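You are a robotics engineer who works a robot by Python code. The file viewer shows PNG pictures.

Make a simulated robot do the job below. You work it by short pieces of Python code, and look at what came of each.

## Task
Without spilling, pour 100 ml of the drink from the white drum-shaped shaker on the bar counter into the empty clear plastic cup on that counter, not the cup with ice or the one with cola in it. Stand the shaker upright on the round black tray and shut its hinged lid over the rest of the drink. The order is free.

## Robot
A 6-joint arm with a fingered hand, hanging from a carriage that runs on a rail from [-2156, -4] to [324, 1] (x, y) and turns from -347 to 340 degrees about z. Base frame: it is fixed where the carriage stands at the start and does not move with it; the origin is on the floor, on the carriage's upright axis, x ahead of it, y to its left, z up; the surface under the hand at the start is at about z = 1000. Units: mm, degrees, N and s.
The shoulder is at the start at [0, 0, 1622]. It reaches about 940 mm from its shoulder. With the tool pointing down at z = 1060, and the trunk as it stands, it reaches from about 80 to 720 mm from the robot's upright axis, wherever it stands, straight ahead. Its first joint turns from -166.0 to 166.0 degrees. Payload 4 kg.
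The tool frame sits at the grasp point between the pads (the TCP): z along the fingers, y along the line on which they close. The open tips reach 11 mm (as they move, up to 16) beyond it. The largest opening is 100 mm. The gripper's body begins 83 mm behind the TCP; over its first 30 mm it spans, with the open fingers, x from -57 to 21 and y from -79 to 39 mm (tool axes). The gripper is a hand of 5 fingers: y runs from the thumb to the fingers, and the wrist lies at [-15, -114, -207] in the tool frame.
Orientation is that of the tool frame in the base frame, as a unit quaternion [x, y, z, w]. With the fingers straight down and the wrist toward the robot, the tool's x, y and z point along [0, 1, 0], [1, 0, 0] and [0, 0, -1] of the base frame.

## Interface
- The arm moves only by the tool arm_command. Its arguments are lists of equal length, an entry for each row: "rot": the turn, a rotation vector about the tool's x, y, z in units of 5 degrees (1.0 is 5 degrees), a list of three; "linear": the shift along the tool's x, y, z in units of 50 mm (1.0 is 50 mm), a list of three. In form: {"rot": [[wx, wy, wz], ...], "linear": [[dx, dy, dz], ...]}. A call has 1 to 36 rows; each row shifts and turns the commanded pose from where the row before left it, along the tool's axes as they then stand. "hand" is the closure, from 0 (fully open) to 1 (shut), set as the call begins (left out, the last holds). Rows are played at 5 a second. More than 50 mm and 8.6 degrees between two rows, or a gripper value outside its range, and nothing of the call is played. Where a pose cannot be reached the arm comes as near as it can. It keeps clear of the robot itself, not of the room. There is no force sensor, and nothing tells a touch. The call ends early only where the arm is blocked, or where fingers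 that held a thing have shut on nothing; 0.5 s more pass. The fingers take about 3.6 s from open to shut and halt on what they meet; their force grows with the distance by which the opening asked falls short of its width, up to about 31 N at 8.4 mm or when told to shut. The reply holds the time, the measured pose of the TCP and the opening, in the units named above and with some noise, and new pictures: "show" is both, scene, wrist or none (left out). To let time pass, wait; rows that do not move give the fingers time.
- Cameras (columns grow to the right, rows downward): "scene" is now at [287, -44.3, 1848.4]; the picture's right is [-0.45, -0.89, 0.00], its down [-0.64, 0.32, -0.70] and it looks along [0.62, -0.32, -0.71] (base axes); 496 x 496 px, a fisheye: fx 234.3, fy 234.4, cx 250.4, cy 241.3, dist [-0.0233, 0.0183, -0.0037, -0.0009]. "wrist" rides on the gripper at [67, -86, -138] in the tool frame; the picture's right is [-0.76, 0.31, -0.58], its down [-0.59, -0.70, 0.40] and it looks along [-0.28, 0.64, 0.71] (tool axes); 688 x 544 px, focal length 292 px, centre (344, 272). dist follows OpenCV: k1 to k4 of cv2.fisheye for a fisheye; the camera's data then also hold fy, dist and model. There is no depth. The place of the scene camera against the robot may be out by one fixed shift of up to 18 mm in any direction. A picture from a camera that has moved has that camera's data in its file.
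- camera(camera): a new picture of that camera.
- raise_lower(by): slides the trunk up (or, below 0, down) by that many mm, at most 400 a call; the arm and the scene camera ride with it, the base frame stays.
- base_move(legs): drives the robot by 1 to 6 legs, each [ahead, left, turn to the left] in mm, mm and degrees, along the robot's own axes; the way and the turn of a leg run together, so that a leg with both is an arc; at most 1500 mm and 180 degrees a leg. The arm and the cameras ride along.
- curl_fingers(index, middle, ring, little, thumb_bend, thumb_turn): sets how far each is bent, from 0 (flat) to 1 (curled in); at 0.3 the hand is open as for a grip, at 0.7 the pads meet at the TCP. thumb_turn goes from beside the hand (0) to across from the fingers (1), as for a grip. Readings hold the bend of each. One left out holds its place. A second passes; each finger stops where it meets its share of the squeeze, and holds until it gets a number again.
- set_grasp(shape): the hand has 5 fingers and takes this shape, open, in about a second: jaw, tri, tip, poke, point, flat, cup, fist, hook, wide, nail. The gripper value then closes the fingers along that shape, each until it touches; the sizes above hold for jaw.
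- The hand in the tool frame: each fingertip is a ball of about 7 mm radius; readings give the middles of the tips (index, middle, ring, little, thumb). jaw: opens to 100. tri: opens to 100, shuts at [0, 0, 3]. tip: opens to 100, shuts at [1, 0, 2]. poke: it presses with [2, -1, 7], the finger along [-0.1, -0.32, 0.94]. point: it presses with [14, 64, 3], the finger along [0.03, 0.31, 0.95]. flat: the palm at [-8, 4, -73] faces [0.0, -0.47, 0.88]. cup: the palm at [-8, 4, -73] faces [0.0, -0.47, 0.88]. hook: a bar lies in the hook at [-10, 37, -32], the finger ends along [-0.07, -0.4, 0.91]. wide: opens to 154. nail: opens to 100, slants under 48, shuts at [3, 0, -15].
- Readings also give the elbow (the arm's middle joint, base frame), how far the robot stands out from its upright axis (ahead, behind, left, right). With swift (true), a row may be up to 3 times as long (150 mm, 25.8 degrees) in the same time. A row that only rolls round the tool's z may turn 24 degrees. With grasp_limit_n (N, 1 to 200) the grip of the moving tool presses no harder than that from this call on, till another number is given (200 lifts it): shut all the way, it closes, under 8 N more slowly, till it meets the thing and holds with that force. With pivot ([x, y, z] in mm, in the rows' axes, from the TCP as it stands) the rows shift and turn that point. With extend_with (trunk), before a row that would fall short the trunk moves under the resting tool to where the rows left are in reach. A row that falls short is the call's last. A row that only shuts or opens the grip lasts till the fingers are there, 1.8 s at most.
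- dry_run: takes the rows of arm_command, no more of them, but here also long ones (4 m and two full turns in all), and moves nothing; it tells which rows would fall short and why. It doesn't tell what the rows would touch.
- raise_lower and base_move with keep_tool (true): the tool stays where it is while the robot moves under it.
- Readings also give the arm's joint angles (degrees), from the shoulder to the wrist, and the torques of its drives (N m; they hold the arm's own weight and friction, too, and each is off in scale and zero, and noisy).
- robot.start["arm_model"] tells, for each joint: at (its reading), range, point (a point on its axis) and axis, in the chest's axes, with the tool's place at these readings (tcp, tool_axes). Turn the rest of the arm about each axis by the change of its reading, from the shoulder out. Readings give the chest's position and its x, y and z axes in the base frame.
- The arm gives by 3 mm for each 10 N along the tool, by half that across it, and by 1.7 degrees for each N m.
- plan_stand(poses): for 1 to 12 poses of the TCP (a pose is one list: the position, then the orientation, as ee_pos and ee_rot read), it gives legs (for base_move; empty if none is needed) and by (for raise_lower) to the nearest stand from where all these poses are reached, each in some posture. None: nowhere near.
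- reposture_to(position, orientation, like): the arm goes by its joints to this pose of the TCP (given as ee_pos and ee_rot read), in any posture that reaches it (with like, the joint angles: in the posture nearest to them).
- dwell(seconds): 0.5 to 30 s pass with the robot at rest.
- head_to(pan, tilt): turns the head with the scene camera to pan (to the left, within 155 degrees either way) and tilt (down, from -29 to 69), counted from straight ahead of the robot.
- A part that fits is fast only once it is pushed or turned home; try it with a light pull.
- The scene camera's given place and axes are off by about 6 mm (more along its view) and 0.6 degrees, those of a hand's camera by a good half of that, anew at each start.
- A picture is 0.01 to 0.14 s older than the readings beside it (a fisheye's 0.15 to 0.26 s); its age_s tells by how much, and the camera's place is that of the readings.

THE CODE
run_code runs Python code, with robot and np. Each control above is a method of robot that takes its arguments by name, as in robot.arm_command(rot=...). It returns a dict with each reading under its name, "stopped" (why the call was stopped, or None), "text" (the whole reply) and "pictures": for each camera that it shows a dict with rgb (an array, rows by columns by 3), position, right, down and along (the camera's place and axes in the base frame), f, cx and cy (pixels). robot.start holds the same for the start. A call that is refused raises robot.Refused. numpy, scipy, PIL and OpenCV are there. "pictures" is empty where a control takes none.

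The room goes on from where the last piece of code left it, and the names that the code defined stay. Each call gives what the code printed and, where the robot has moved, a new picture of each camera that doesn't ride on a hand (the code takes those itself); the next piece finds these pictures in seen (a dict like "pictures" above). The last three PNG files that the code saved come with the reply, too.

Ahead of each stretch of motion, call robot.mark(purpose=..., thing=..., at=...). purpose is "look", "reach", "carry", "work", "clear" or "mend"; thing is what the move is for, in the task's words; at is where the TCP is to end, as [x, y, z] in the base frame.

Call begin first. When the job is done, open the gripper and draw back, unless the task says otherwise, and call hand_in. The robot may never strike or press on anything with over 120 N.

Request:
begin()

```text
The code runs in /workdir/runs/start0.
time_s: 0.0
ee_pos: [512.6, -203.9, 1374.1]
ee_rot: [0.707, 0.707, 0.0, 0.0]
opening: 99.9
shape: jaw
bend: [0.3, 0.3, 0.3, 0.3, 0.3, 0.98]
fingertips: [[6.1, 55.1, -0.5], [-11.1, 57.1, 4.5], [-27.9, 57.1, -0.1], [-43.0, 53.1, -21.1], [0.2, -57.8, 2.8]]
joint angles: [23.3, 35.6, 0.0, 110.4, 34.0, -115.2, -50.4]
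joint torques: [-0.03, 26.39, -0.76, 2.87, -0.03, 0.87, -0.25]
elbow: [227.8, -94.5, 1341.2]
trunk travel left (down, up): [-575.0, 25.0]
robot x, y, heading: [2.6, 2.0, 0.2]
stands out: [584.0, 97.0, 94.0, 274.0]
chest position: [0.7, -0.1, 1622.1]
chest axes: [[1.0, 0.0, 0.0], [0.0, 1.0, 0.0], [0.0, 0.0, 1.0]]
head pan, tilt: [-27.0, 45.5]
at 0 s; pictures: scene
```

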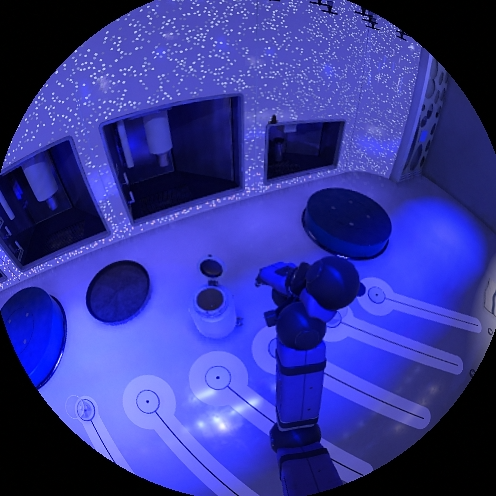

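```python
import json
s=robot.start
for k,v in s.items():
    if k not in('pictures',): print(k, v)
from PIL import Image
import cv2
def save(pic,name,scale=2,gain=None):
    im=pic['rgb']
    Image.fromarray(im).resize((im.shape[1]*scale,im.shape[0]*scale),Image.BICUBIC).save(name)
r=robot.camera(camera='scene'); p=r['pictures']['scene']
print({k:v for k,v in p.items() if k!='rgb'})
save(p,'s0.png',2)
r=robot.camera(camera='wrist'); w=r['pictures']['wrist']
print({k:v for k,v in w.items() if k!='rgb'})
save(w,'w0.png',2)
```

```text
stopped None
text time_s: 0.0
ee_pos: [512.6, -203.9, 1374.1]
ee_rot: [0.707, 0.707, 0.0, 0.0]
opening: 99.9
shape: jaw
bend: [0.3, 0.3, 0.3, 0.3, 0.3, 0.98]
fingertips: [[6.1, 55.1, -0.5], [-11.1, 57.1, 4.5], [-27.9, 57.1, -0.1], [-43.0, 53.1, -21.1], [0.2, -57.8, 2.8]]
joint angles: [23.3, 35.6, 0.0, 110.4, 34.0, -115.2, -50.4]
joint torques: [-0.03, 26.39, -0.76, 2.87, -0.03, 0.87, -0.25]
elbow: [227.8, -94.5, 1341.2]
trunk travel left (down, up): [-575.0, 25.0]
robot x, y, heading: [2.6, 2.0, 0.2]
stands out: [584.0, 97.0, 94.0, 274.0]
chest position: [0.7, -0.1, 1622.1]
chest axes: [[1.0, 0.0, 0.0], [0.0, 1.0, 0.0], [0.0, 0.0, 1.0]]
head pan, tilt: [-27.0, 45.5]
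time_s 0.0
ee_pos [512.6, -203.9, 1374.1]
ee_rot [0.707, 0.707, 0.0, 0.0]
opening 99.9
shape jaw
bend [0.3, 0.3, 0.3, 0.3, 0.3, 0.98]
fingertips [[6.1, 55.1, -0.5], [-11.1, 57.1, 4.5], [-27.9, 57.1, -0.1], [-43.0, 53.1, -21.1], [0.2, -57.8, 2.8]]
joint angles [23.3, 35.6, 0.0, 110.4, 34.0, -115.2, -50.4]
joint torques [-0.03, 26.39, -0.76, 2.87, -0.03, 0.87, -0.25]
elbow [227.8, -94.5, 1341.2]
trunk travel left (down, up) [-575.0, 25.0]
robot x, y, heading [2.6, 2.0, 0.2]
stands out [584.0, 97.0, 94.0, 274.0]
chest position [0.7, -0.1, 1622.1]
chest axes [[1.0, 0.0, 0.0], [0.0, 1.0, 0.0], [0.0, 0.0, 1.0]]
head pan, tilt [-27.0, 45.5]
arm_model {'at': [23.28, 35.56, 0.0, 110.41, 33.99, -115.17, -50.36], 'range': [[-164.0, 164.0], [-66.0, 124.0], [0.0, 0.0], [2.0, 147.0], [-84.0, 84.0], [-115.0, 115.0], [-172.0, 172.0]], 'point': [[0.0, 0.0, 102.8], [0.0, 0.0, 0.0], [59.5, -25.6, -90.6], [226.3, -97.4, -280.1], [383.2, -164.9, -94.2], [399.2, -219.3, -40.5], [441.3, -219.3, -96.4]], 'axis': [[0.0, 0.0, -1.0], [-0.3952, -0.9186, 0.0], [0.0, 0.0, 0.0], [-0.3952, -0.9186, 0.0], [0.7613, -0.3276, -0.5596], [-0.6151, -0.6379, -0.4634], [0.6018, -0.0001, -0.7987]], 'slides': [False, False, False, False, False, False, False], 'tcp': [513.4, -204.3, -247.4], 'tool_axes': [[0.0001, 1.0, -0.0001], [1.0, -0.0001, -0.0001], [-0.0001, -0.0001, -1.0]]}
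{'position': array([ 287. ,  -44.3, 1848.4]), 'right': array([-0.4532, -0.8914,  0.    ]), 'down': array([-0.6356,  0.3232, -0.7011]), 'along': array([ 0.625 , -0.3178, -0.713 ]), 'f': 234.3, 'cx': 250.4, 'cy': 241.3, 'fy': 234.4, 'dist': array([-0.0233,  0.0183, -0.0037, -0.0009]), 'model': 'fisheye', 'age_s': 0.206}
{'position': array([ 428.9, -138.5, 1511.8]), 'right': array([ 0.3059, -0.7571,  0.5773]), 'down': array([-0.7045, -0.5879, -0.3977]), 'along': array([ 0.6404, -0.2851, -0.7132]), 'f': 291.6, 'cx': 344.0, 'cy': 272.0, 'age_s': 0.023}
at 0 s; pictures: s0.png, w0.png
```

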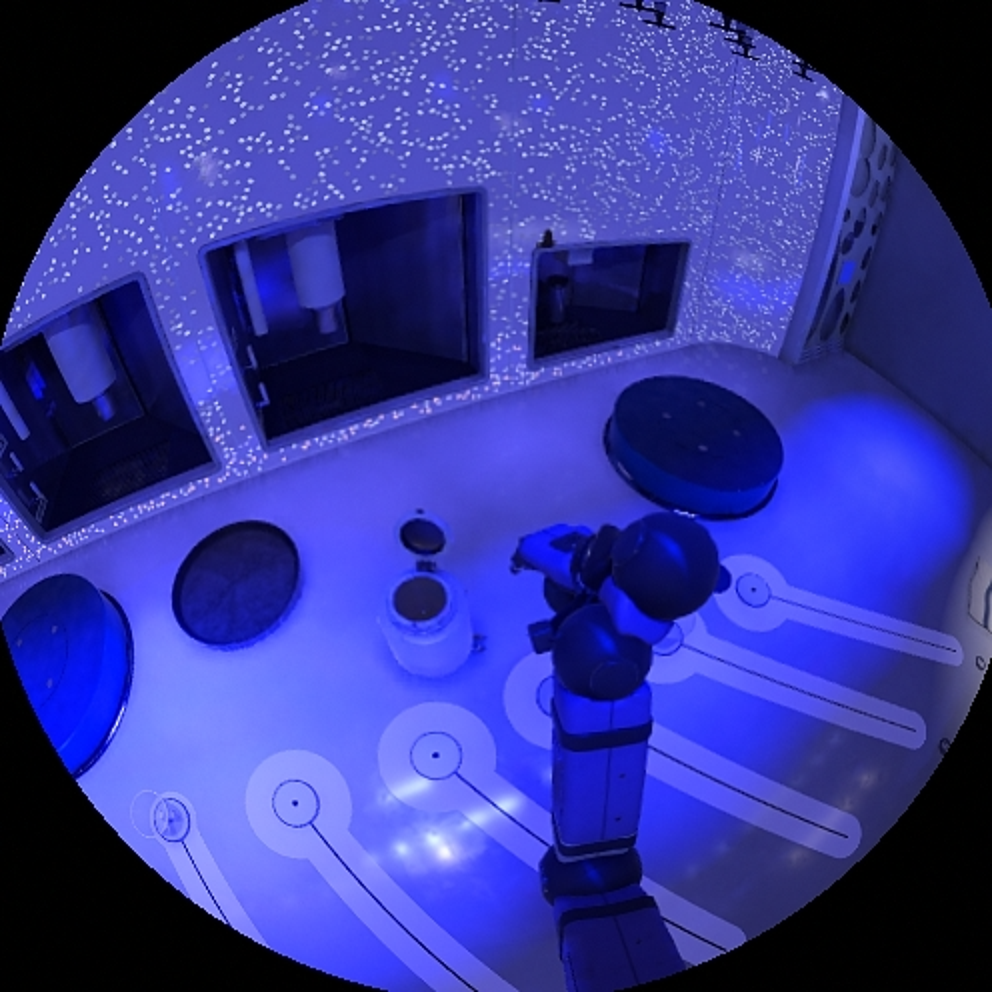

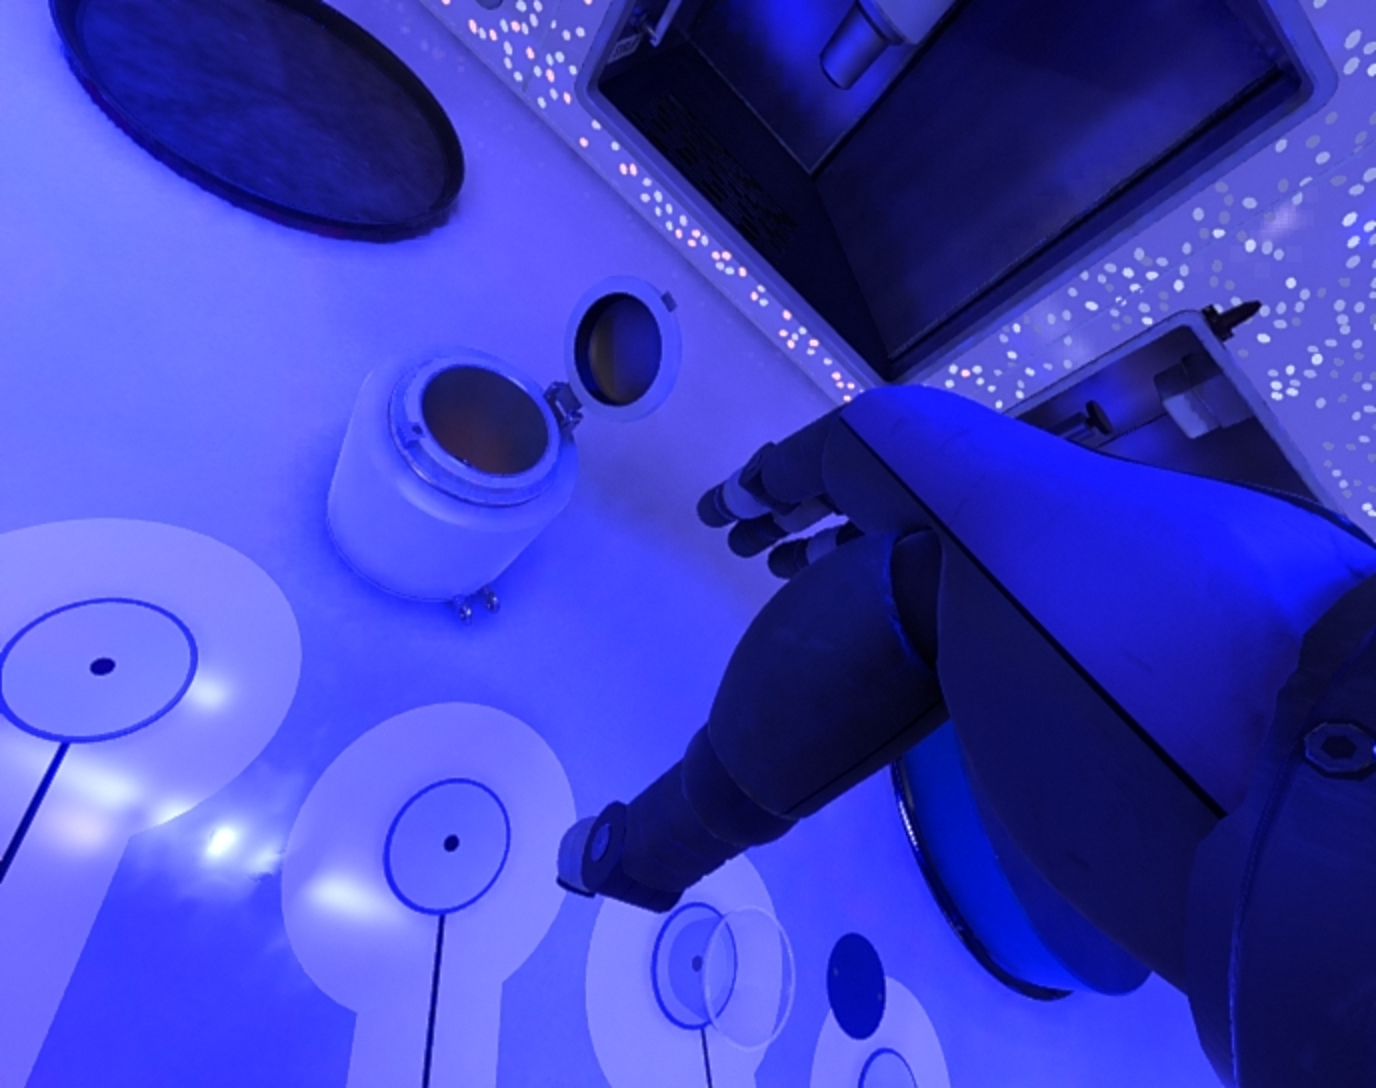

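```python
from scipy.spatial.transform import Rotation as Rot
def ray(p,u,v):
    if p.get('model')=='fisheye':
        x=(u-p['cx'])/p['f']; y=(v-p['cy'])/p['fy']; td=np.hypot(x,y); k=p['dist']; t=td
        for _ in range(30):
            t=td/(1+k[0]*t**2+k[1]*t**4+k[2]*t**6+k[3]*t**8)
        d=np.array([np.sin(t)*x/max(td,1e-9),np.sin(t)*y/max(td,1e-9),np.cos(t)])
    else:
        d=np.array([(u-p['cx'])/p['f'],(v-p['cy'])/p['f'],1.]); d/=np.linalg.norm(d)
    return d[0]*p['right']+d[1]*p['down']+d[2]*p['along']
def proj(p,P):
    P=np.atleast_2d(P)-p['position']; x=P@p['right'];y=P@p['down'];z=P@p['along']
    if p.get('model')=='fisheye':
        r=np.hypot(x,y);t=np.arctan2(r,z);k=p['dist'];td=t*(1+k[0]*t**2+k[1]*t**4+k[2]*t**6+k[3]*t**8)
        return np.c_[p['cx']+p['f']*td*x/r,p['cy']+p['fy']*td*y/r]
    return np.c_[p['cx']+p['f']*x/z,p['cy']+p['f']*y/z]
def onz(p,u,v,z):
    d=ray(p,u,v); return p['position']+d*(z-p['position'][2])/d[2]
def tri(obs):
    A=np.zeros((3,3));b=np.zeros(3)
    for p,u,v in obs:
        d=ray(p,u,v);M=np.eye(3)-np.outer(d,d);A+=M;b+=M@p['position']
    X=np.linalg.solve(A,b)
    return X,[np.linalg.norm(np.cross(X-p['position'],ray(p,u,v))) for p,u,v in obs]
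def avg(cam,n=6):
    ps=[robot.camera(camera=cam)['pictures'][cam] for _ in range(n)]
    q=dict(ps[-1]); q['rgb']=np.mean([a['rgb'].astype(float) for a in ps],0)
    for k in('position','right','down','along'): q[k]=np.mean([a[k] for a in ps],0)
    return q
def enh(im,lo=0.5,hi=99.5):
    im=im.astype(float); o=np.zeros_like(im)
    for c in range(3):
        a,b=np.percentile(im[...,c],[lo,hi]); o[...,c]=np.clip((im[...,c]-a)/max(b-a,1),0,1)
    return (o**0.8*255).astype(np.uint8)
def crop(p,box,name,s=6,e=True,pts=None):
    x0,y0,x1,y1=box; im=p['rgb'][y0:y1,x0:x1]
    im=enh(im) if e else im.astype(np.uint8)
    im=cv2.resize(im,None,fx=s,fy=s,interpolation=cv2.INTER_CUBIC)
    st=10 if s>=5 else 20 if s>=3 else 50
    for x in range((x0//st+1)*st,x1,st):
        X=int((x-x0+.5)*s); cv2.line(im,(X,0),(X,6),(255,255,0),1); cv2.putText(im,str(x),(X-12,18),0,0.38,(255,255,0),1)
    for y in range((y0//st+1)*st,y1,st):
        Y=int((y-y0+.5)*s); cv2.line(im,(0,Y),(6,Y),(255,255,0),1); cv2.putText(im,str(y),(8,Y+4),0,0.38,(255,255,0),1)
    if pts is not None:
        for u,v in proj(p,np.array(pts)):
            if abs(u)<2000 and abs(v)<2000: cv2.circle(im,(int((u-x0+.5)*s),int((v-y0+.5)*s)),1,(255,0,0),-1)
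    Image.fromarray(im).save(name)
S0=avg('scene');W0=avg('wrist')
crop(S0,(175,240,265,350),'a.png',9)
crop(W0,(150,125,355,325),'b.png',5)
crop(W0,(280,420,490,544),'c.png',6)
np.set_printoptions(precision=1,suppress=True)
print('mouth',tri([(S0,209.5,299),(W0,242,209)]))
print('lid',tri([(S0,211,267.5),(W0,309,174)]))
print('dot',tri([(S0,217.5,377.5),(W0,51,333)]))
print('tray',onz(S0,118,292,1000), 'left cup',onz(S0,85,410,1000), 'dots',onz(W0,225.5,421.5,1000),onz(W0,348,481.5,1000),onz(S0,376.5,295,1000))
print(robot.camera(camera='scene')['time_s'])
```

```text
mouth (array([ 679.2,  -98.7, 1208.1]), [np.float64(0.9436777538000545), np.float64(0.9445872963175153)])
lid (array([ 750.7, -138.3, 1264.3]), [np.float64(1.2536144317726627), np.float64(1.2539430936060008)])
dot (array([ 490.2,  -11.7, 1004.1]), [np.float64(7.660221953663818), np.float64(7.661030814493599)])
tray [1014.9  283.8 1000. ] left cup [ 511.8  550.  1000. ] dots [ 497.7 -262.4 1000. ] [ 500.4 -509.2 1000. ] [ 457.9 -783.3 1000. ]
Traceback (most recent call last):
  File "code2", line 58, in <module>
    print(robot.camera(camera='scene')['time_s'])
          ~~~~~~~~~~~~~~~~~~~~~~~~~~~~^^^^^^^^^^
KeyError: 'time_s'
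at 0 s; pictures: a.png, b.png, c.png
```

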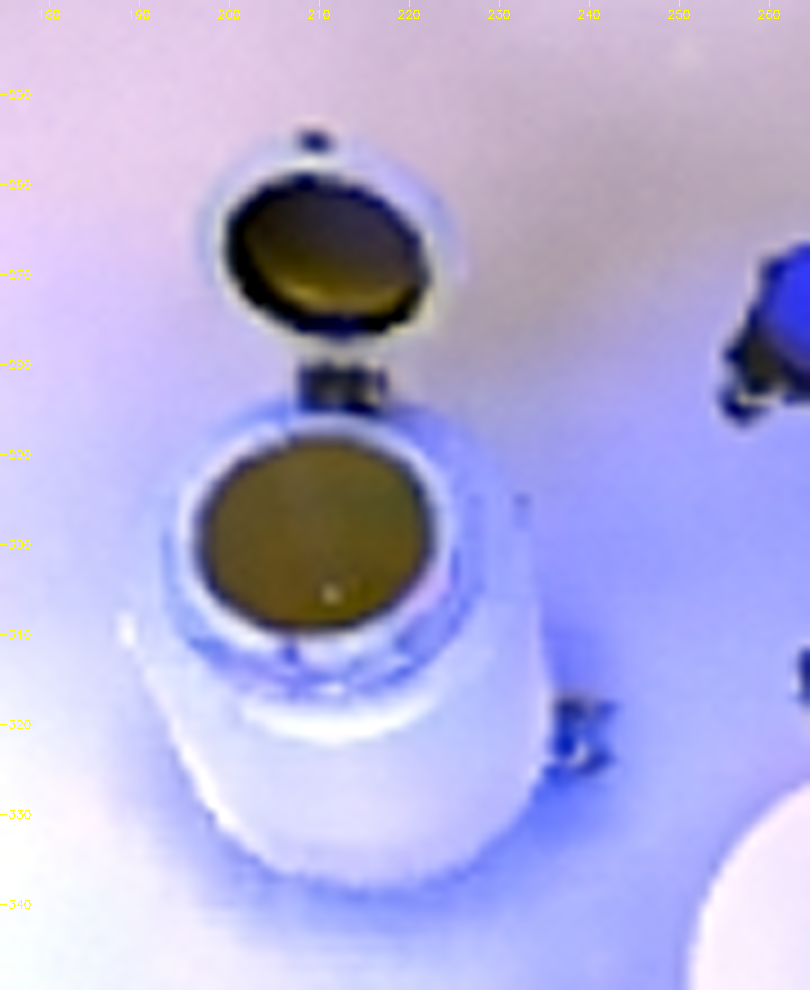

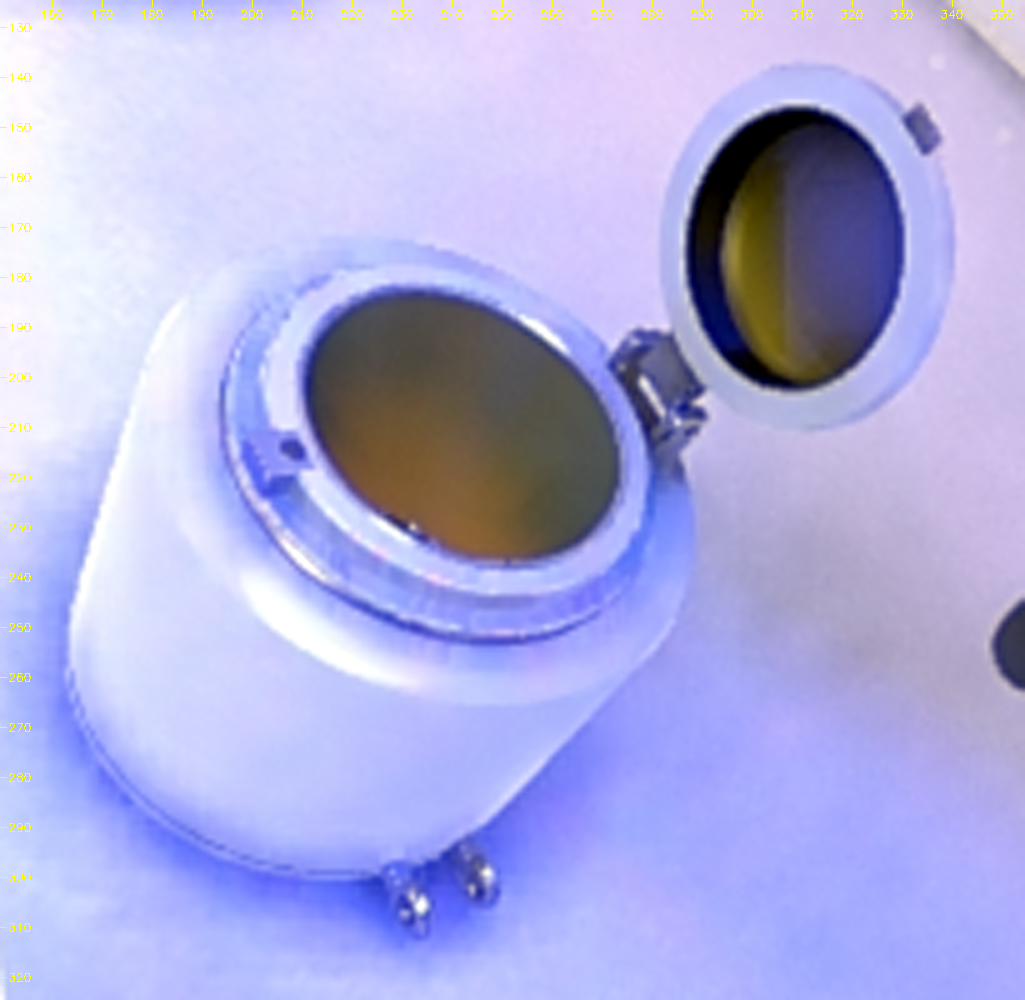

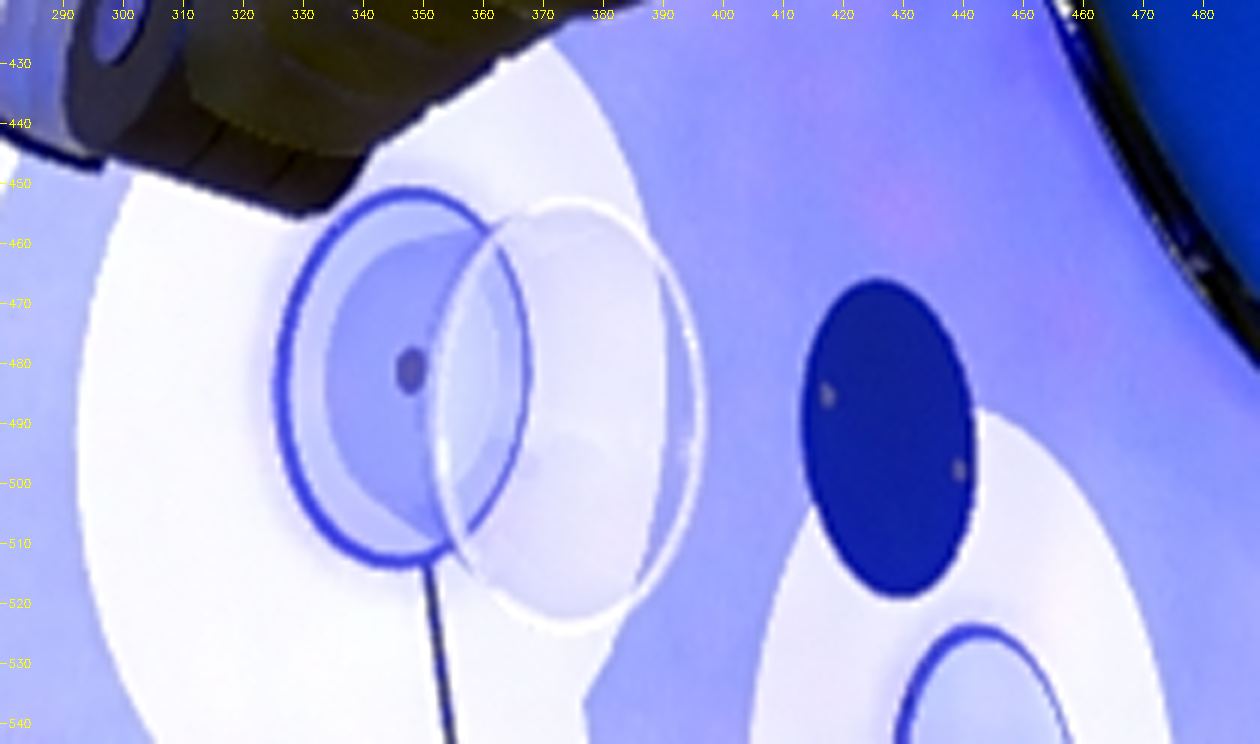

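```python
crop(S0,(45,375,115,440),'a.png',12)
robot.mark(purpose='look',thing='the cups on the bar counter',at=[512.6,-203.9,1374.1])
r=robot.head_to(pan=45,tilt=50)
print(r['text'])
S1=avg('scene')
print({k:v for k,v in S1.items() if k!='rgb'})
crop(S1,(0,0,496,496),'b.png',2)
```

```text
time_s: 1.8
ee_pos: [512.6, -203.9, 1374.1]
ee_rot: [0.707, 0.707, 0.0, 0.0]
opening: 99.9
shape: jaw
bend: [0.3, 0.3, 0.3, 0.3, 0.3, 0.98]
fingertips: [[6.1, 55.1, -0.5], [-11.1, 57.1, 4.5], [-27.9, 57.1, -0.1], [-43.0, 53.1, -21.1], [0.2, -57.8, 2.8]]
joint angles: [23.3, 35.6, 0.0, 110.4, 34.0, -115.2, -50.4]
joint torques: [-0.21, 26.33, -0.77, 2.96, -0.01, 0.88, -0.24]
elbow: [227.8, -94.5, 1341.2]
trunk travel left (down, up): [-575.0, 25.0]
robot x, y, heading: [2.6, 2.0, 0.2]
stands out: [584.0, 97.0, 119.0, 274.0]
chest position: [0.7, -0.1, 1622.1]
chest axes: [[1.0, 0.0, 0.0], [0.0, 1.0, 0.0], [0.0, 0.0, 1.0]]
head pan, tilt: [44.9, 50.1]
{'position': array([ 265.4,   65. , 1840.8]), 'right': array([ 0.7, -0.7,  0. ]), 'down': array([-0.5, -0.5, -0.6]), 'along': array([ 0.5,  0.5, -0.8]), 'f': 234.3, 'cx': 250.4, 'cy': 241.3, 'fy': 234.4, 'dist': array([-0.,  0., -0., -0.]), 'model': 'fisheye', 'age_s': 0.213}
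at 2 s; pictures: scene, a.png, b.png
```

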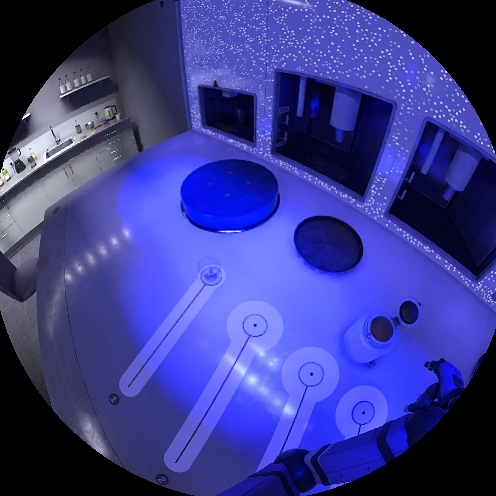

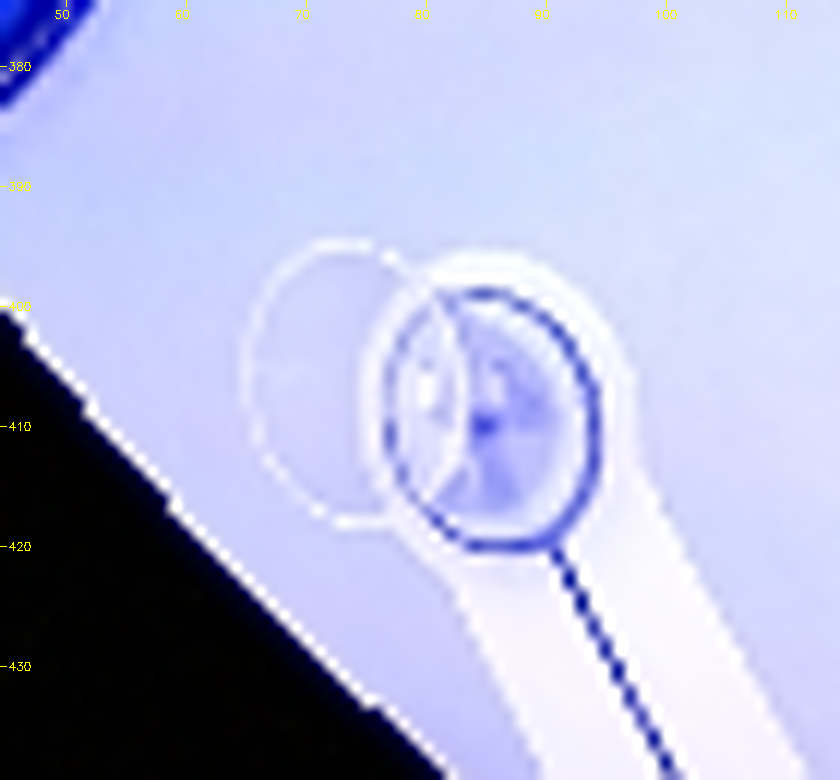

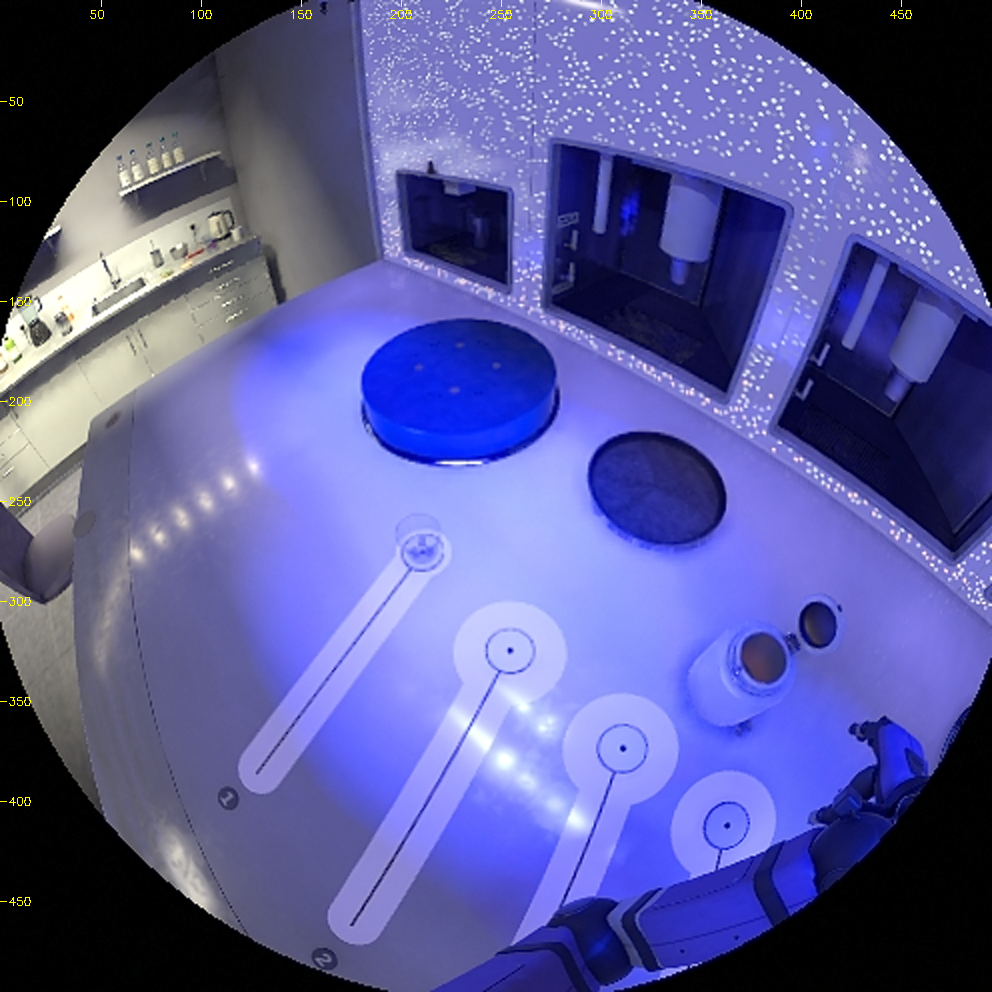

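```python
np.set_printoptions(precision=3,suppress=True)
crop(S1,(185,245,240,300),'a.png',14)
crop(S1,(330,285,435,380),'b.png',9)
r=robot.head_to(pan=-70,tilt=50)
S2=avg('scene')
print({k:v for k,v in S2.items() if k!='rgb'})
crop(S2,(0,0,496,496),'c.png',2)
```

```text
{'position': array([ 231.5,  -86.7, 1840.8]), 'right': array([-0.94 , -0.342,  0.   ]), 'down': array([-0.262,  0.721, -0.642]), 'along': array([ 0.219, -0.603, -0.767]), 'f': 234.3, 'cx': 250.4, 'cy': 241.3, 'fy': 234.4, 'dist': array([-0.023,  0.018, -0.004, -0.001]), 'model': 'fisheye', 'age_s': 0.22}
at 4 s; pictures: scene, a.png, b.png, c.png
```

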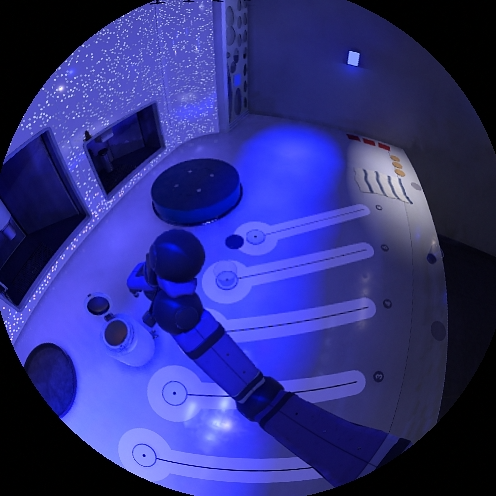

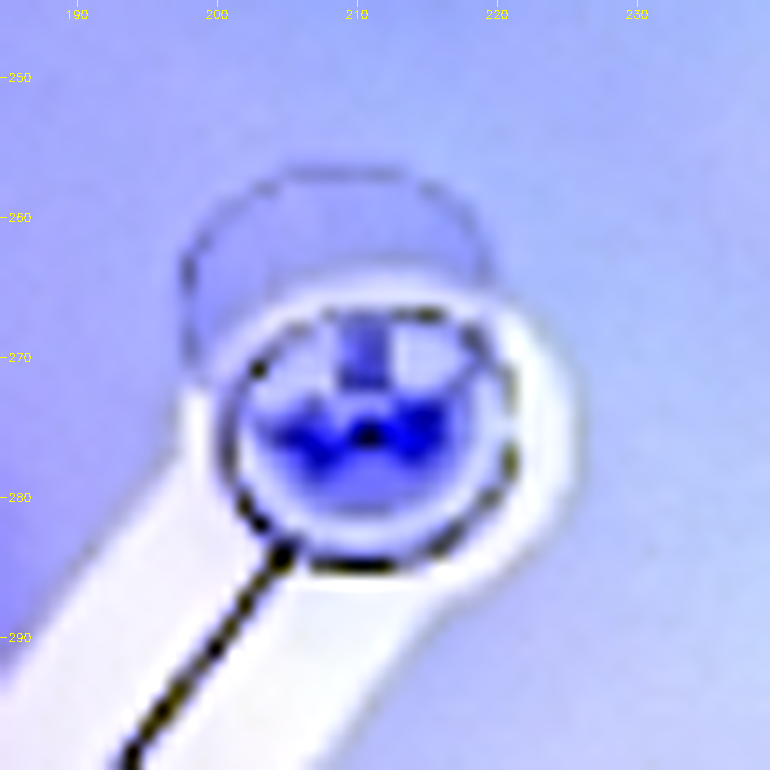

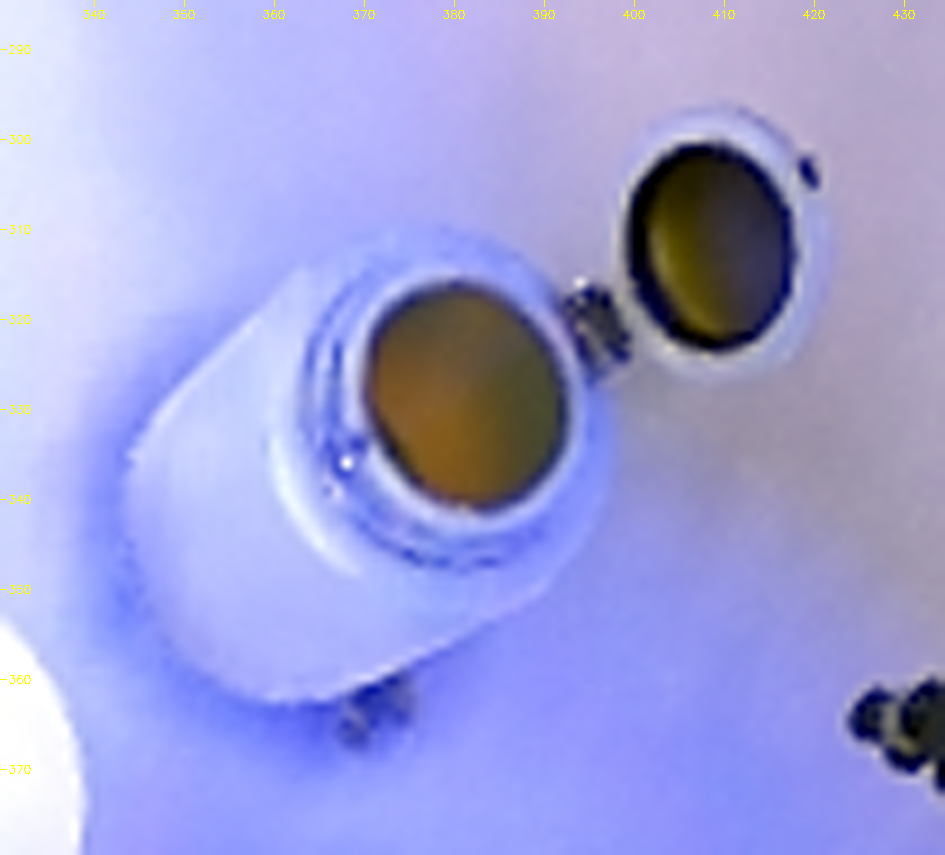

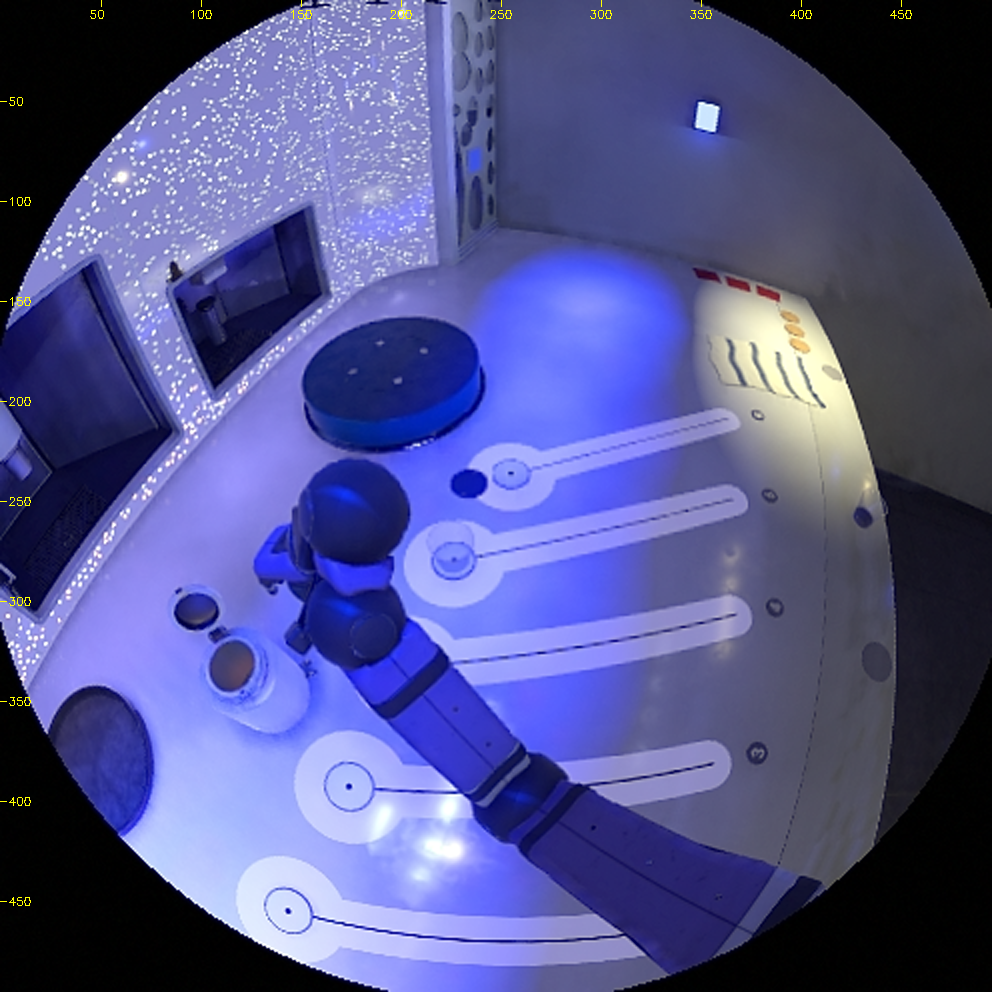

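```python
crop(S2,(195,215,285,305),'a.png',10)
crop(S2,(405,225,460,285),'b.png',12)
crop(S2,(75,280,170,375),'c.png',10)
```

```text
at 4 s; pictures: a.png, b.png, c.png
```

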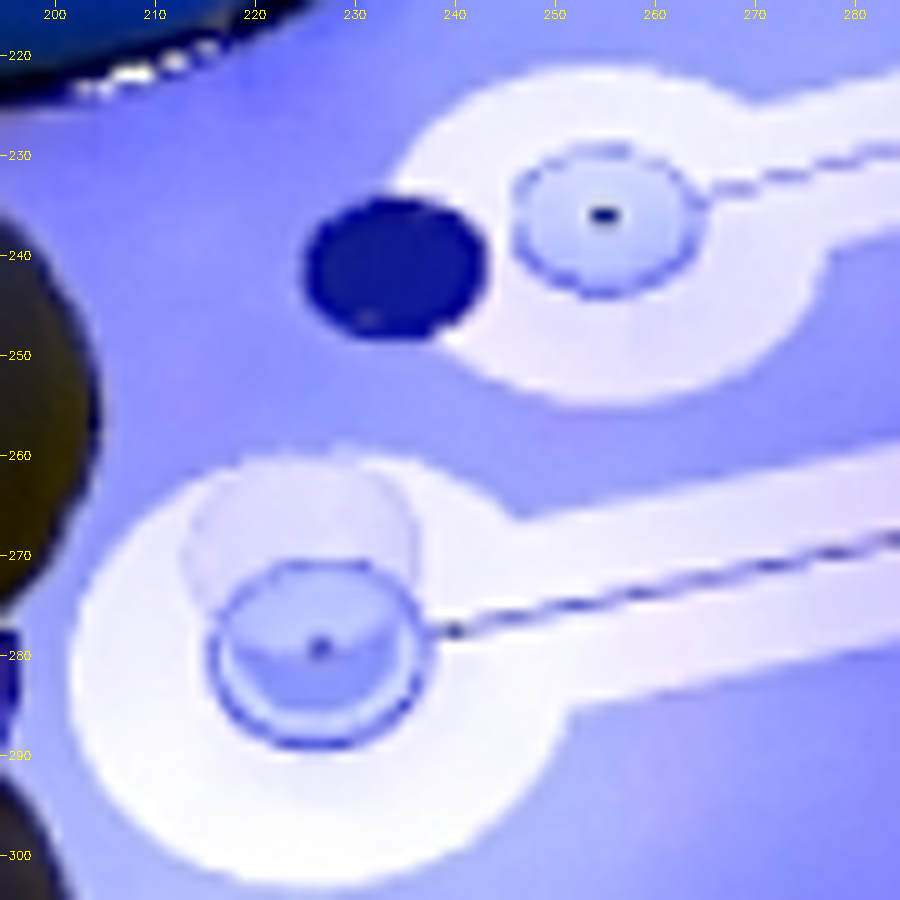

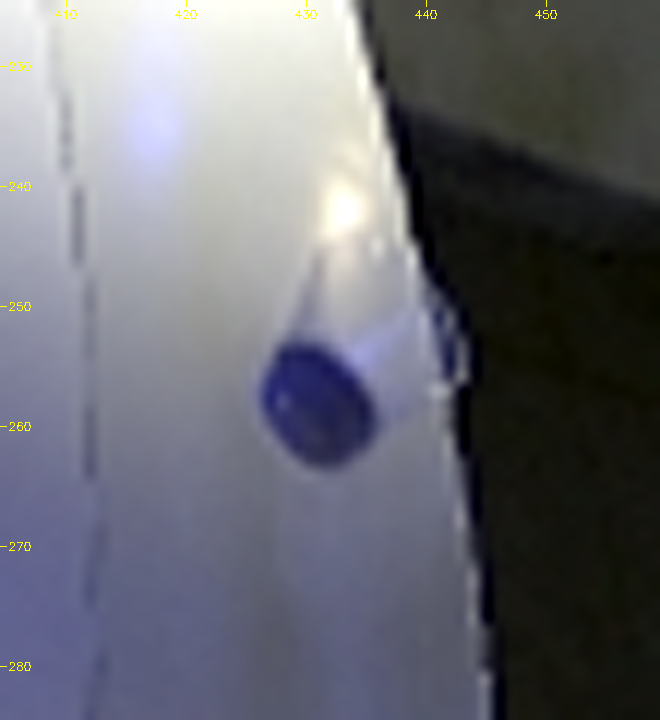

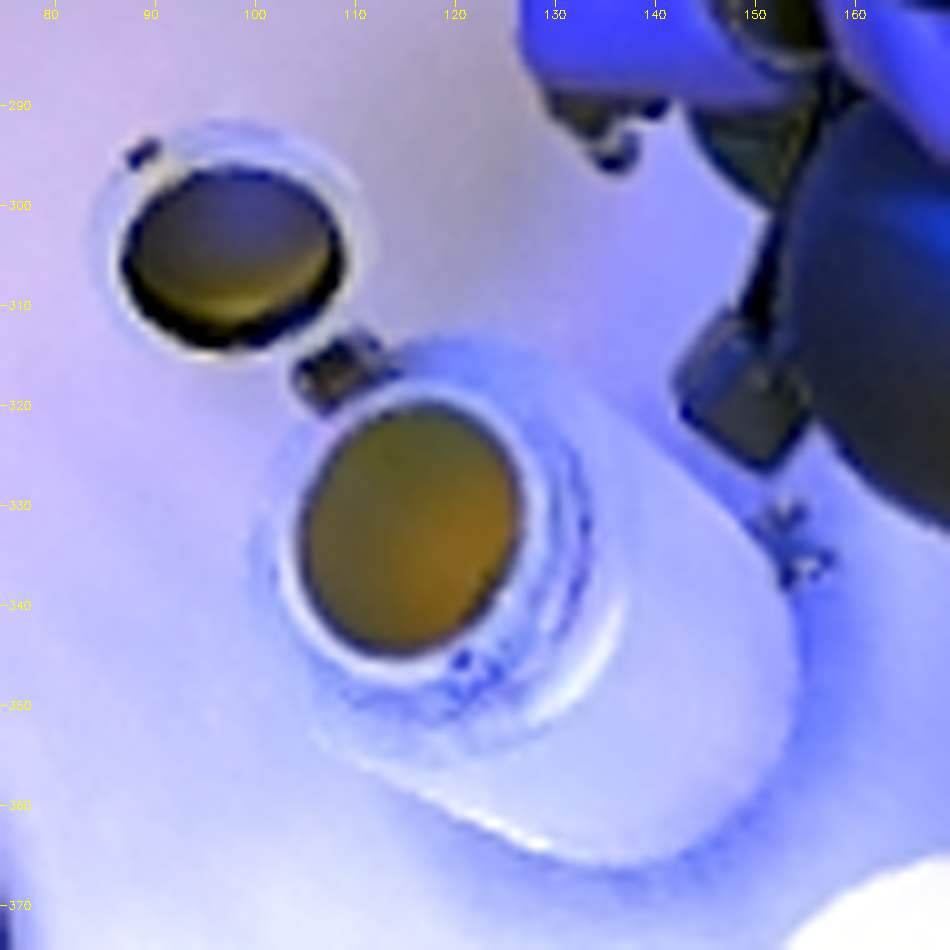

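```python
from scipy.optimize import least_squares
from scipy.ndimage import map_coordinates, gaussian_filter
def cen(p,u,v,r=3):
    g=p['rgb'].sum(2)
    for _ in range(3):
        ui,vi=int(round(u)),int(round(v)); a=g[vi-r:vi+r+1,ui-r:ui+r+1]
        bg=np.median(np.r_[a[0],a[-1],a[:,0],a[:,-1]]); w=np.clip(bg-a-0.15*(bg-a.min()),0,None)
        yy,xx=np.mgrid[-r:r+1,-r:r+1]; u=ui+(w*xx).sum()/w.sum(); v=vi+(w*yy).sum()/w.sum()
    return u,v
cams={'S0':S0,'S1':S1,'S2':S2,'W0':W0}
OBS={
'd1':[('S0',85,410),('S1',210.8,275.6)],
'd2':[('S0',*cen(S0,147.5,401)),('S1',*cen(S1,254.5,325)),('S2',*cen(S2,143.5,455))],
'd3':[('S0',*cen(S0,217.5,377.5)),('S1',*cen(S1,311,374)),('S2',*cen(S2,174,393)),('W0',*cen(W0,51,333,9))],
'd4':[('S1',*cen(S1,363,412.5)),('W0',*cen(W0,225.5,421.5,7))],
'd5':[('S2',226.5,279.2),('W0',348,481.2)],
'd6':[('S0',*cen(S0,376.5,295)),('S2',*cen(S2,255,236))],
'dd':[('S2',234,241.4),('W0',427.7,492.5)],
'tab':[('S0',209.5,255.2),('S1',419.3,303.6),('S2',88.8,294.8),('W0',334,150.3)],
'hole':[('S0',206.7,312),('S1',369.3,333.5),('S2',120.6,345.5),('W0',208,214.3)],
}
def corr(p,c,scene):
    q=dict(p); Rm=np.c_[p['right'],p['down'],p['along']]
    q['position']=p['position']+Rm@c[:3]+(c[6:9] if scene else 0)
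    R2=Rm@Rot.from_rotvec(np.radians(c[3:6])).as_matrix()
    q['right'],q['down'],q['along']=R2.T
    return q
def bundle(OBS,cams,verbose=True):
    names=list(OBS)
    X0=np.concatenate([tri([(cams[c],u,v) for c,u,v in OBS[n]])[0] for n in names])
    def cc(x): return {k:corr(p,x[:9] if k[0]=='S' else x[9:15],k[0]=='S') for k,p in cams.items()}
    def f(x):
        C=cc(x); res=[]
        for i,n in enumerate(names):
            X=x[16+3*i:19+3*i]
            for c,u,v in OBS[n]: res+=list((proj(C[c],X)[0]-[u,v])/(0.35 if c[0]=='S' else 0.6))
            if n[0]=='d': res.append((X[2]-x[15])/0.7)
        res+=list(x[:9]/[4,4,7,.45,.45,.45,8,8,8])+list(x[9:15]/[2,2,3.5,.25,.25,.25])+[(x[15]-1000)/5]
        return np.array(res)
    sol=least_squares(f,np.r_[np.zeros(15),1000,X0],loss='soft_l1')
    x=sol.x; sd=np.sqrt(np.diag(np.linalg.inv(sol.jac.T@sol.jac)))
    C=cc(x)
    if verbose:
        print('cost',sol.cost,'scene',x[:9],'wrist',x[9:15],'z',x[15],sd[15])
        for i,n in enumerate(names):
            X=x[16+3*i:19+3*i]; print(n,X.round(1),sd[16+3*i:19+3*i].round(1),[ (c,(proj(C[c],X)[0]-[u,v]).round(1).tolist()) for c,u,v in OBS[n]])
    return x,C
xb,C=bundle(OBS,cams)
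```

```text
cost 3.645740206301066 scene [-0.474  1.698 -0.3    0.199  0.288  0.16   9.248  8.864 -1.142] wrist [ 0.285  0.412 -0.888 -0.017 -0.01  -0.432] z 999.1605999017551 4.793096248841965
d1 [524.9 554.2 999.2] [5.4 7.5 4.8] [('S0', [0.0, -0.1]), ('S1', [-0.1, 0.0])]
d2 [499.  270.9 999.2] [4.4 5.  4.8] [('S0', [0.0, -0.0]), ('S1', [-0.1, -0.0]), ('S2', [0.0, -0.0])]
d3 [495.3  -9.  999.1] [3.7 3.  4.8] [('S0', [0.2, -0.1]), ('S1', [-0.0, -0.1]), ('S2', [0.0, -0.1]), ('W0', [-0.1, -0.0])]
d4 [ 496.9 -264.7  999.2] [3.5 3.  4.8] [('S1', [-0.1, -0.0]), ('W0', [0.1, 0.0])]
d5 [ 501.3 -514.   999.1] [3.8 4.8 4.8] [('S2', [-0.0, 0.2]), ('W0', [0.2, 0.0])]
d6 [ 467.2 -780.1  999.2] [4.6 7.2 4.8] [('S0', [0.0, -0.0]), ('S2', [-0.0, 0.1])]
dd [ 549.  -716.4  999.2] [4.4 6.8 4.8] [('S2', [0.1, 0.0]), ('W0', [0.0, -0.1])]
tab [ 788.6 -143.2 1289.8] [6.  2.9 4.3] [('S0', [0.1, -0.0]), ('S1', [0.1, -0.0]), ('S2', [-0.2, 0.1]), ('W0', [-0.1, 0.1])]
hole [ 671.1  -68.5 1165.2] [4.9 2.8 5.5] [('S0', [-0.1, -0.0]), ('S1', [0.0, 0.1]), ('S2', [-0.0, 0.0]), ('W0', [0.0, 0.0])]
at 4 s; pictures: none, as the robot has not moved
```

```python
def edgepts(p,u,v,rmin,rmax,n=48,ch=2,sign=1,first=True):
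    g=p['rgb'][...,ch] if ch is not None else p['rgb'].sum(2)
    out=[]
    for a in np.linspace(0,2*np.pi,n,endpoint=False):
        rs=np.arange(rmin,rmax,0.1); val=map_coordinates(g,[v+rs*np.sin(a),u+rs*np.cos(a)],order=3)
        d=sign*gaussian_filter(np.gradient(val),4); i=np.argmax(d)
        out.append([u+rs[i]*np.cos(a),v+rs[i]*np.sin(a)])
    return np.array(out)
def circ(c,r,n=(0,0,1),k=90):
    n=np.array(n,float);n/=np.linalg.norm(n);a=np.cross(n,[0.3,1,0.01]);a/=np.linalg.norm(a);b=np.cross(n,a)
    t=np.linspace(0,2*np.pi,k,endpoint=False)
    return np.array(c)+r*(np.outer(np.cos(t),a)+np.outer(np.sin(t),b))
def circres(p,pts,c,r,n=(0,0,1)):
    uv=proj(p,circ(c,r,n,720)).astype(np.float32)
    return np.array([cv2.pointPolygonTest(uv.reshape(-1,1,2),(float(a),float(b)),True) for a,b in pts])
def circres(p,pts,c,r,n=(0,0,1)):
    uv=proj(p,circ(c,r,n,360)); t=np.roll(uv,-1,0)-np.roll(uv,1,0); t/=np.linalg.norm(t,axis=1)[:,None]
    pts=np.array(pts,float); i=np.argmin(((pts[:,None]-uv[None])**2).sum(2),1); d=pts-uv[i]
    return d[:,0]*t[i,1]-d[:,1]*t[i,0]
E={'S0':edgepts(S0,209.5,299,7,16),'S1':edgepts(S1,381.3,328.5,7,16),'S2':edgepts(S2,115.5,332.5,7,16),'W0':edgepts(W0,242,209,18,38)}
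sol=least_squares(lambda x:np.concatenate([circres(C[k],E[k],x[:3],x[3]) for k in E]),[705,-90,1165,42],loss='soft_l1',f_scale=.3)
print('mouth',sol.x,np.abs(sol.fun).mean()); mouth=sol.x
EL={'S0':edgepts(S0,211,267.5,6,14),'S1':edgepts(S1,408.5,312,6,14),'S2':edgepts(S2,98,305,6,14),'W0':edgepts(W0,309,174,16,32)}
def nn(a,b): return [np.cos(np.radians(a))*np.cos(np.radians(b)),np.sin(np.radians(a))*np.cos(np.radians(b)),np.sin(np.radians(b))]
sol=least_squares(lambda x:np.concatenate([circres(C[k],EL[k],x[:3],x[3],nn(x[4],x[5])) for k in E]),[775,-135,1240,38,148,20],loss='soft_l1',f_scale=.3)
print('lid',sol.x,np.abs(sol.fun).mean()); lid=sol.x
def px(box,s,l): return [(box[0]+a/s-.5,box[1]+b/s-.5) for a,b in l]
bot=px((150,125),5,[(70,660),(80,715),(115,775),(170,828),(240,865),(320,880),(370,877),(440,855)])
botS0=px((175,240),9,[(240,838),(290,873),(370,887),(450,868),(510,825)])
sol=least_squares(lambda x:np.r_[circres(C['W0'],bot,[mouth[0],mouth[1],x[0]],x[1]),circres(C['S0'],botS0,[mouth[0],mouth[1],x[0]],x[1])],[1000,75]); print('bottom',sol.x,sol.fun)
for (u,v) in px((150,125),5,[(150,360),(110,490),(75,610),(660,640),(580,730),(500,815)]):
    d=ray(C['W0'],u,v); o=C['W0']['position']; dd=d[:2]/np.linalg.norm(d[:2]); w_=mouth[:2]-o[:2]
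    print('sil r',(dd[0]*w_[1]-dd[1]*w_[0]).round(1),'z',(o[2]+d[2]*(w_@dd)/np.linalg.norm(d[:2])).round(1))
cupW=px((280,420),6,[(560,200),(630,225),(680,300),(702,410),(685,520),(635,600),(570,628),(500,605),(455,540),(435,440),(445,310),(490,235)])
cupS=px((195,215),10,[(183,545),(195,505),(240,467),(370,470),(410,510),(418,550),(200,605),(270,652),(370,640)])
sol=least_squares(lambda x:np.r_[circres(C['W0'],cupW,x[:3],x[3]),circres(C['S2'],cupS,x[:3],x[3])],[501,-514,1080,45]); print('cup rim',sol.x,sol.fun); cup=sol.x
cupb=px((280,420),6,[(325,390),(335,320),(370,260),(345,460),(400,510)])
cupbs=px((195,215),10,[(232,660),(260,697),(320,712),(375,695),(398,650)])
sol=least_squares(lambda x:np.r_[circres(C['W0'],cupb,[x[0],x[1],1001],x[2]),circres(C['S2'],cupbs,[x[0],x[1],1001],x[2])],[501,-514,35]); print('cup bot',sol.x,sol.fun)
crop(C['W0'],(150,125,355,325),'a.png',5,pts=np.r_[circ(mouth[:3],mouth[3]),circ(lid[:3],lid[3],nn(lid[4],lid[5]))])
crop(C['W0'],(0,0,260,140),'b.png',5)
crop(C['S1'],(280,205,375,285),'c.png',10)
```

```text
mouth [ 714.972  -96.476 1165.313   45.14 ] 0.246723665390952
lid [ 777.404 -136.035 1238.353   38.86   148.298   14.132] 0.11396720287999751
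bottom [995.872  79.415] [ 0.352  0.311  0.539  0.187 -0.282 -0.423 -0.455 -0.681  0.186  0.016
  0.144  0.123 -0.077]
sil r -80.0 z 1143.8
sil r -80.0 z 1075.7
sil r -79.5 z 996.0
sil r 80.4 z 1151.4
sil r 82.1 z 1085.9
sil r 82.9 z 1007.2
cup rim [ 500.89  -511.694 1074.65    46.626] [ 0.515  0.465  0.234 -0.238 -0.359 -0.083  0.49  -0.15  -0.208  0.316
 -0.682 -0.182 -0.301 -0.812 -0.744 -0.194  0.025  0.376  0.346  0.253
 -0.267]
cup bot [ 502.988 -515.637   34.062] [-0.263  0.032  0.407  0.179  0.051 -0.567 -0.193  0.068 -0.366 -0.018]
at 4 s; pictures: a.png, b.png, c.png
```

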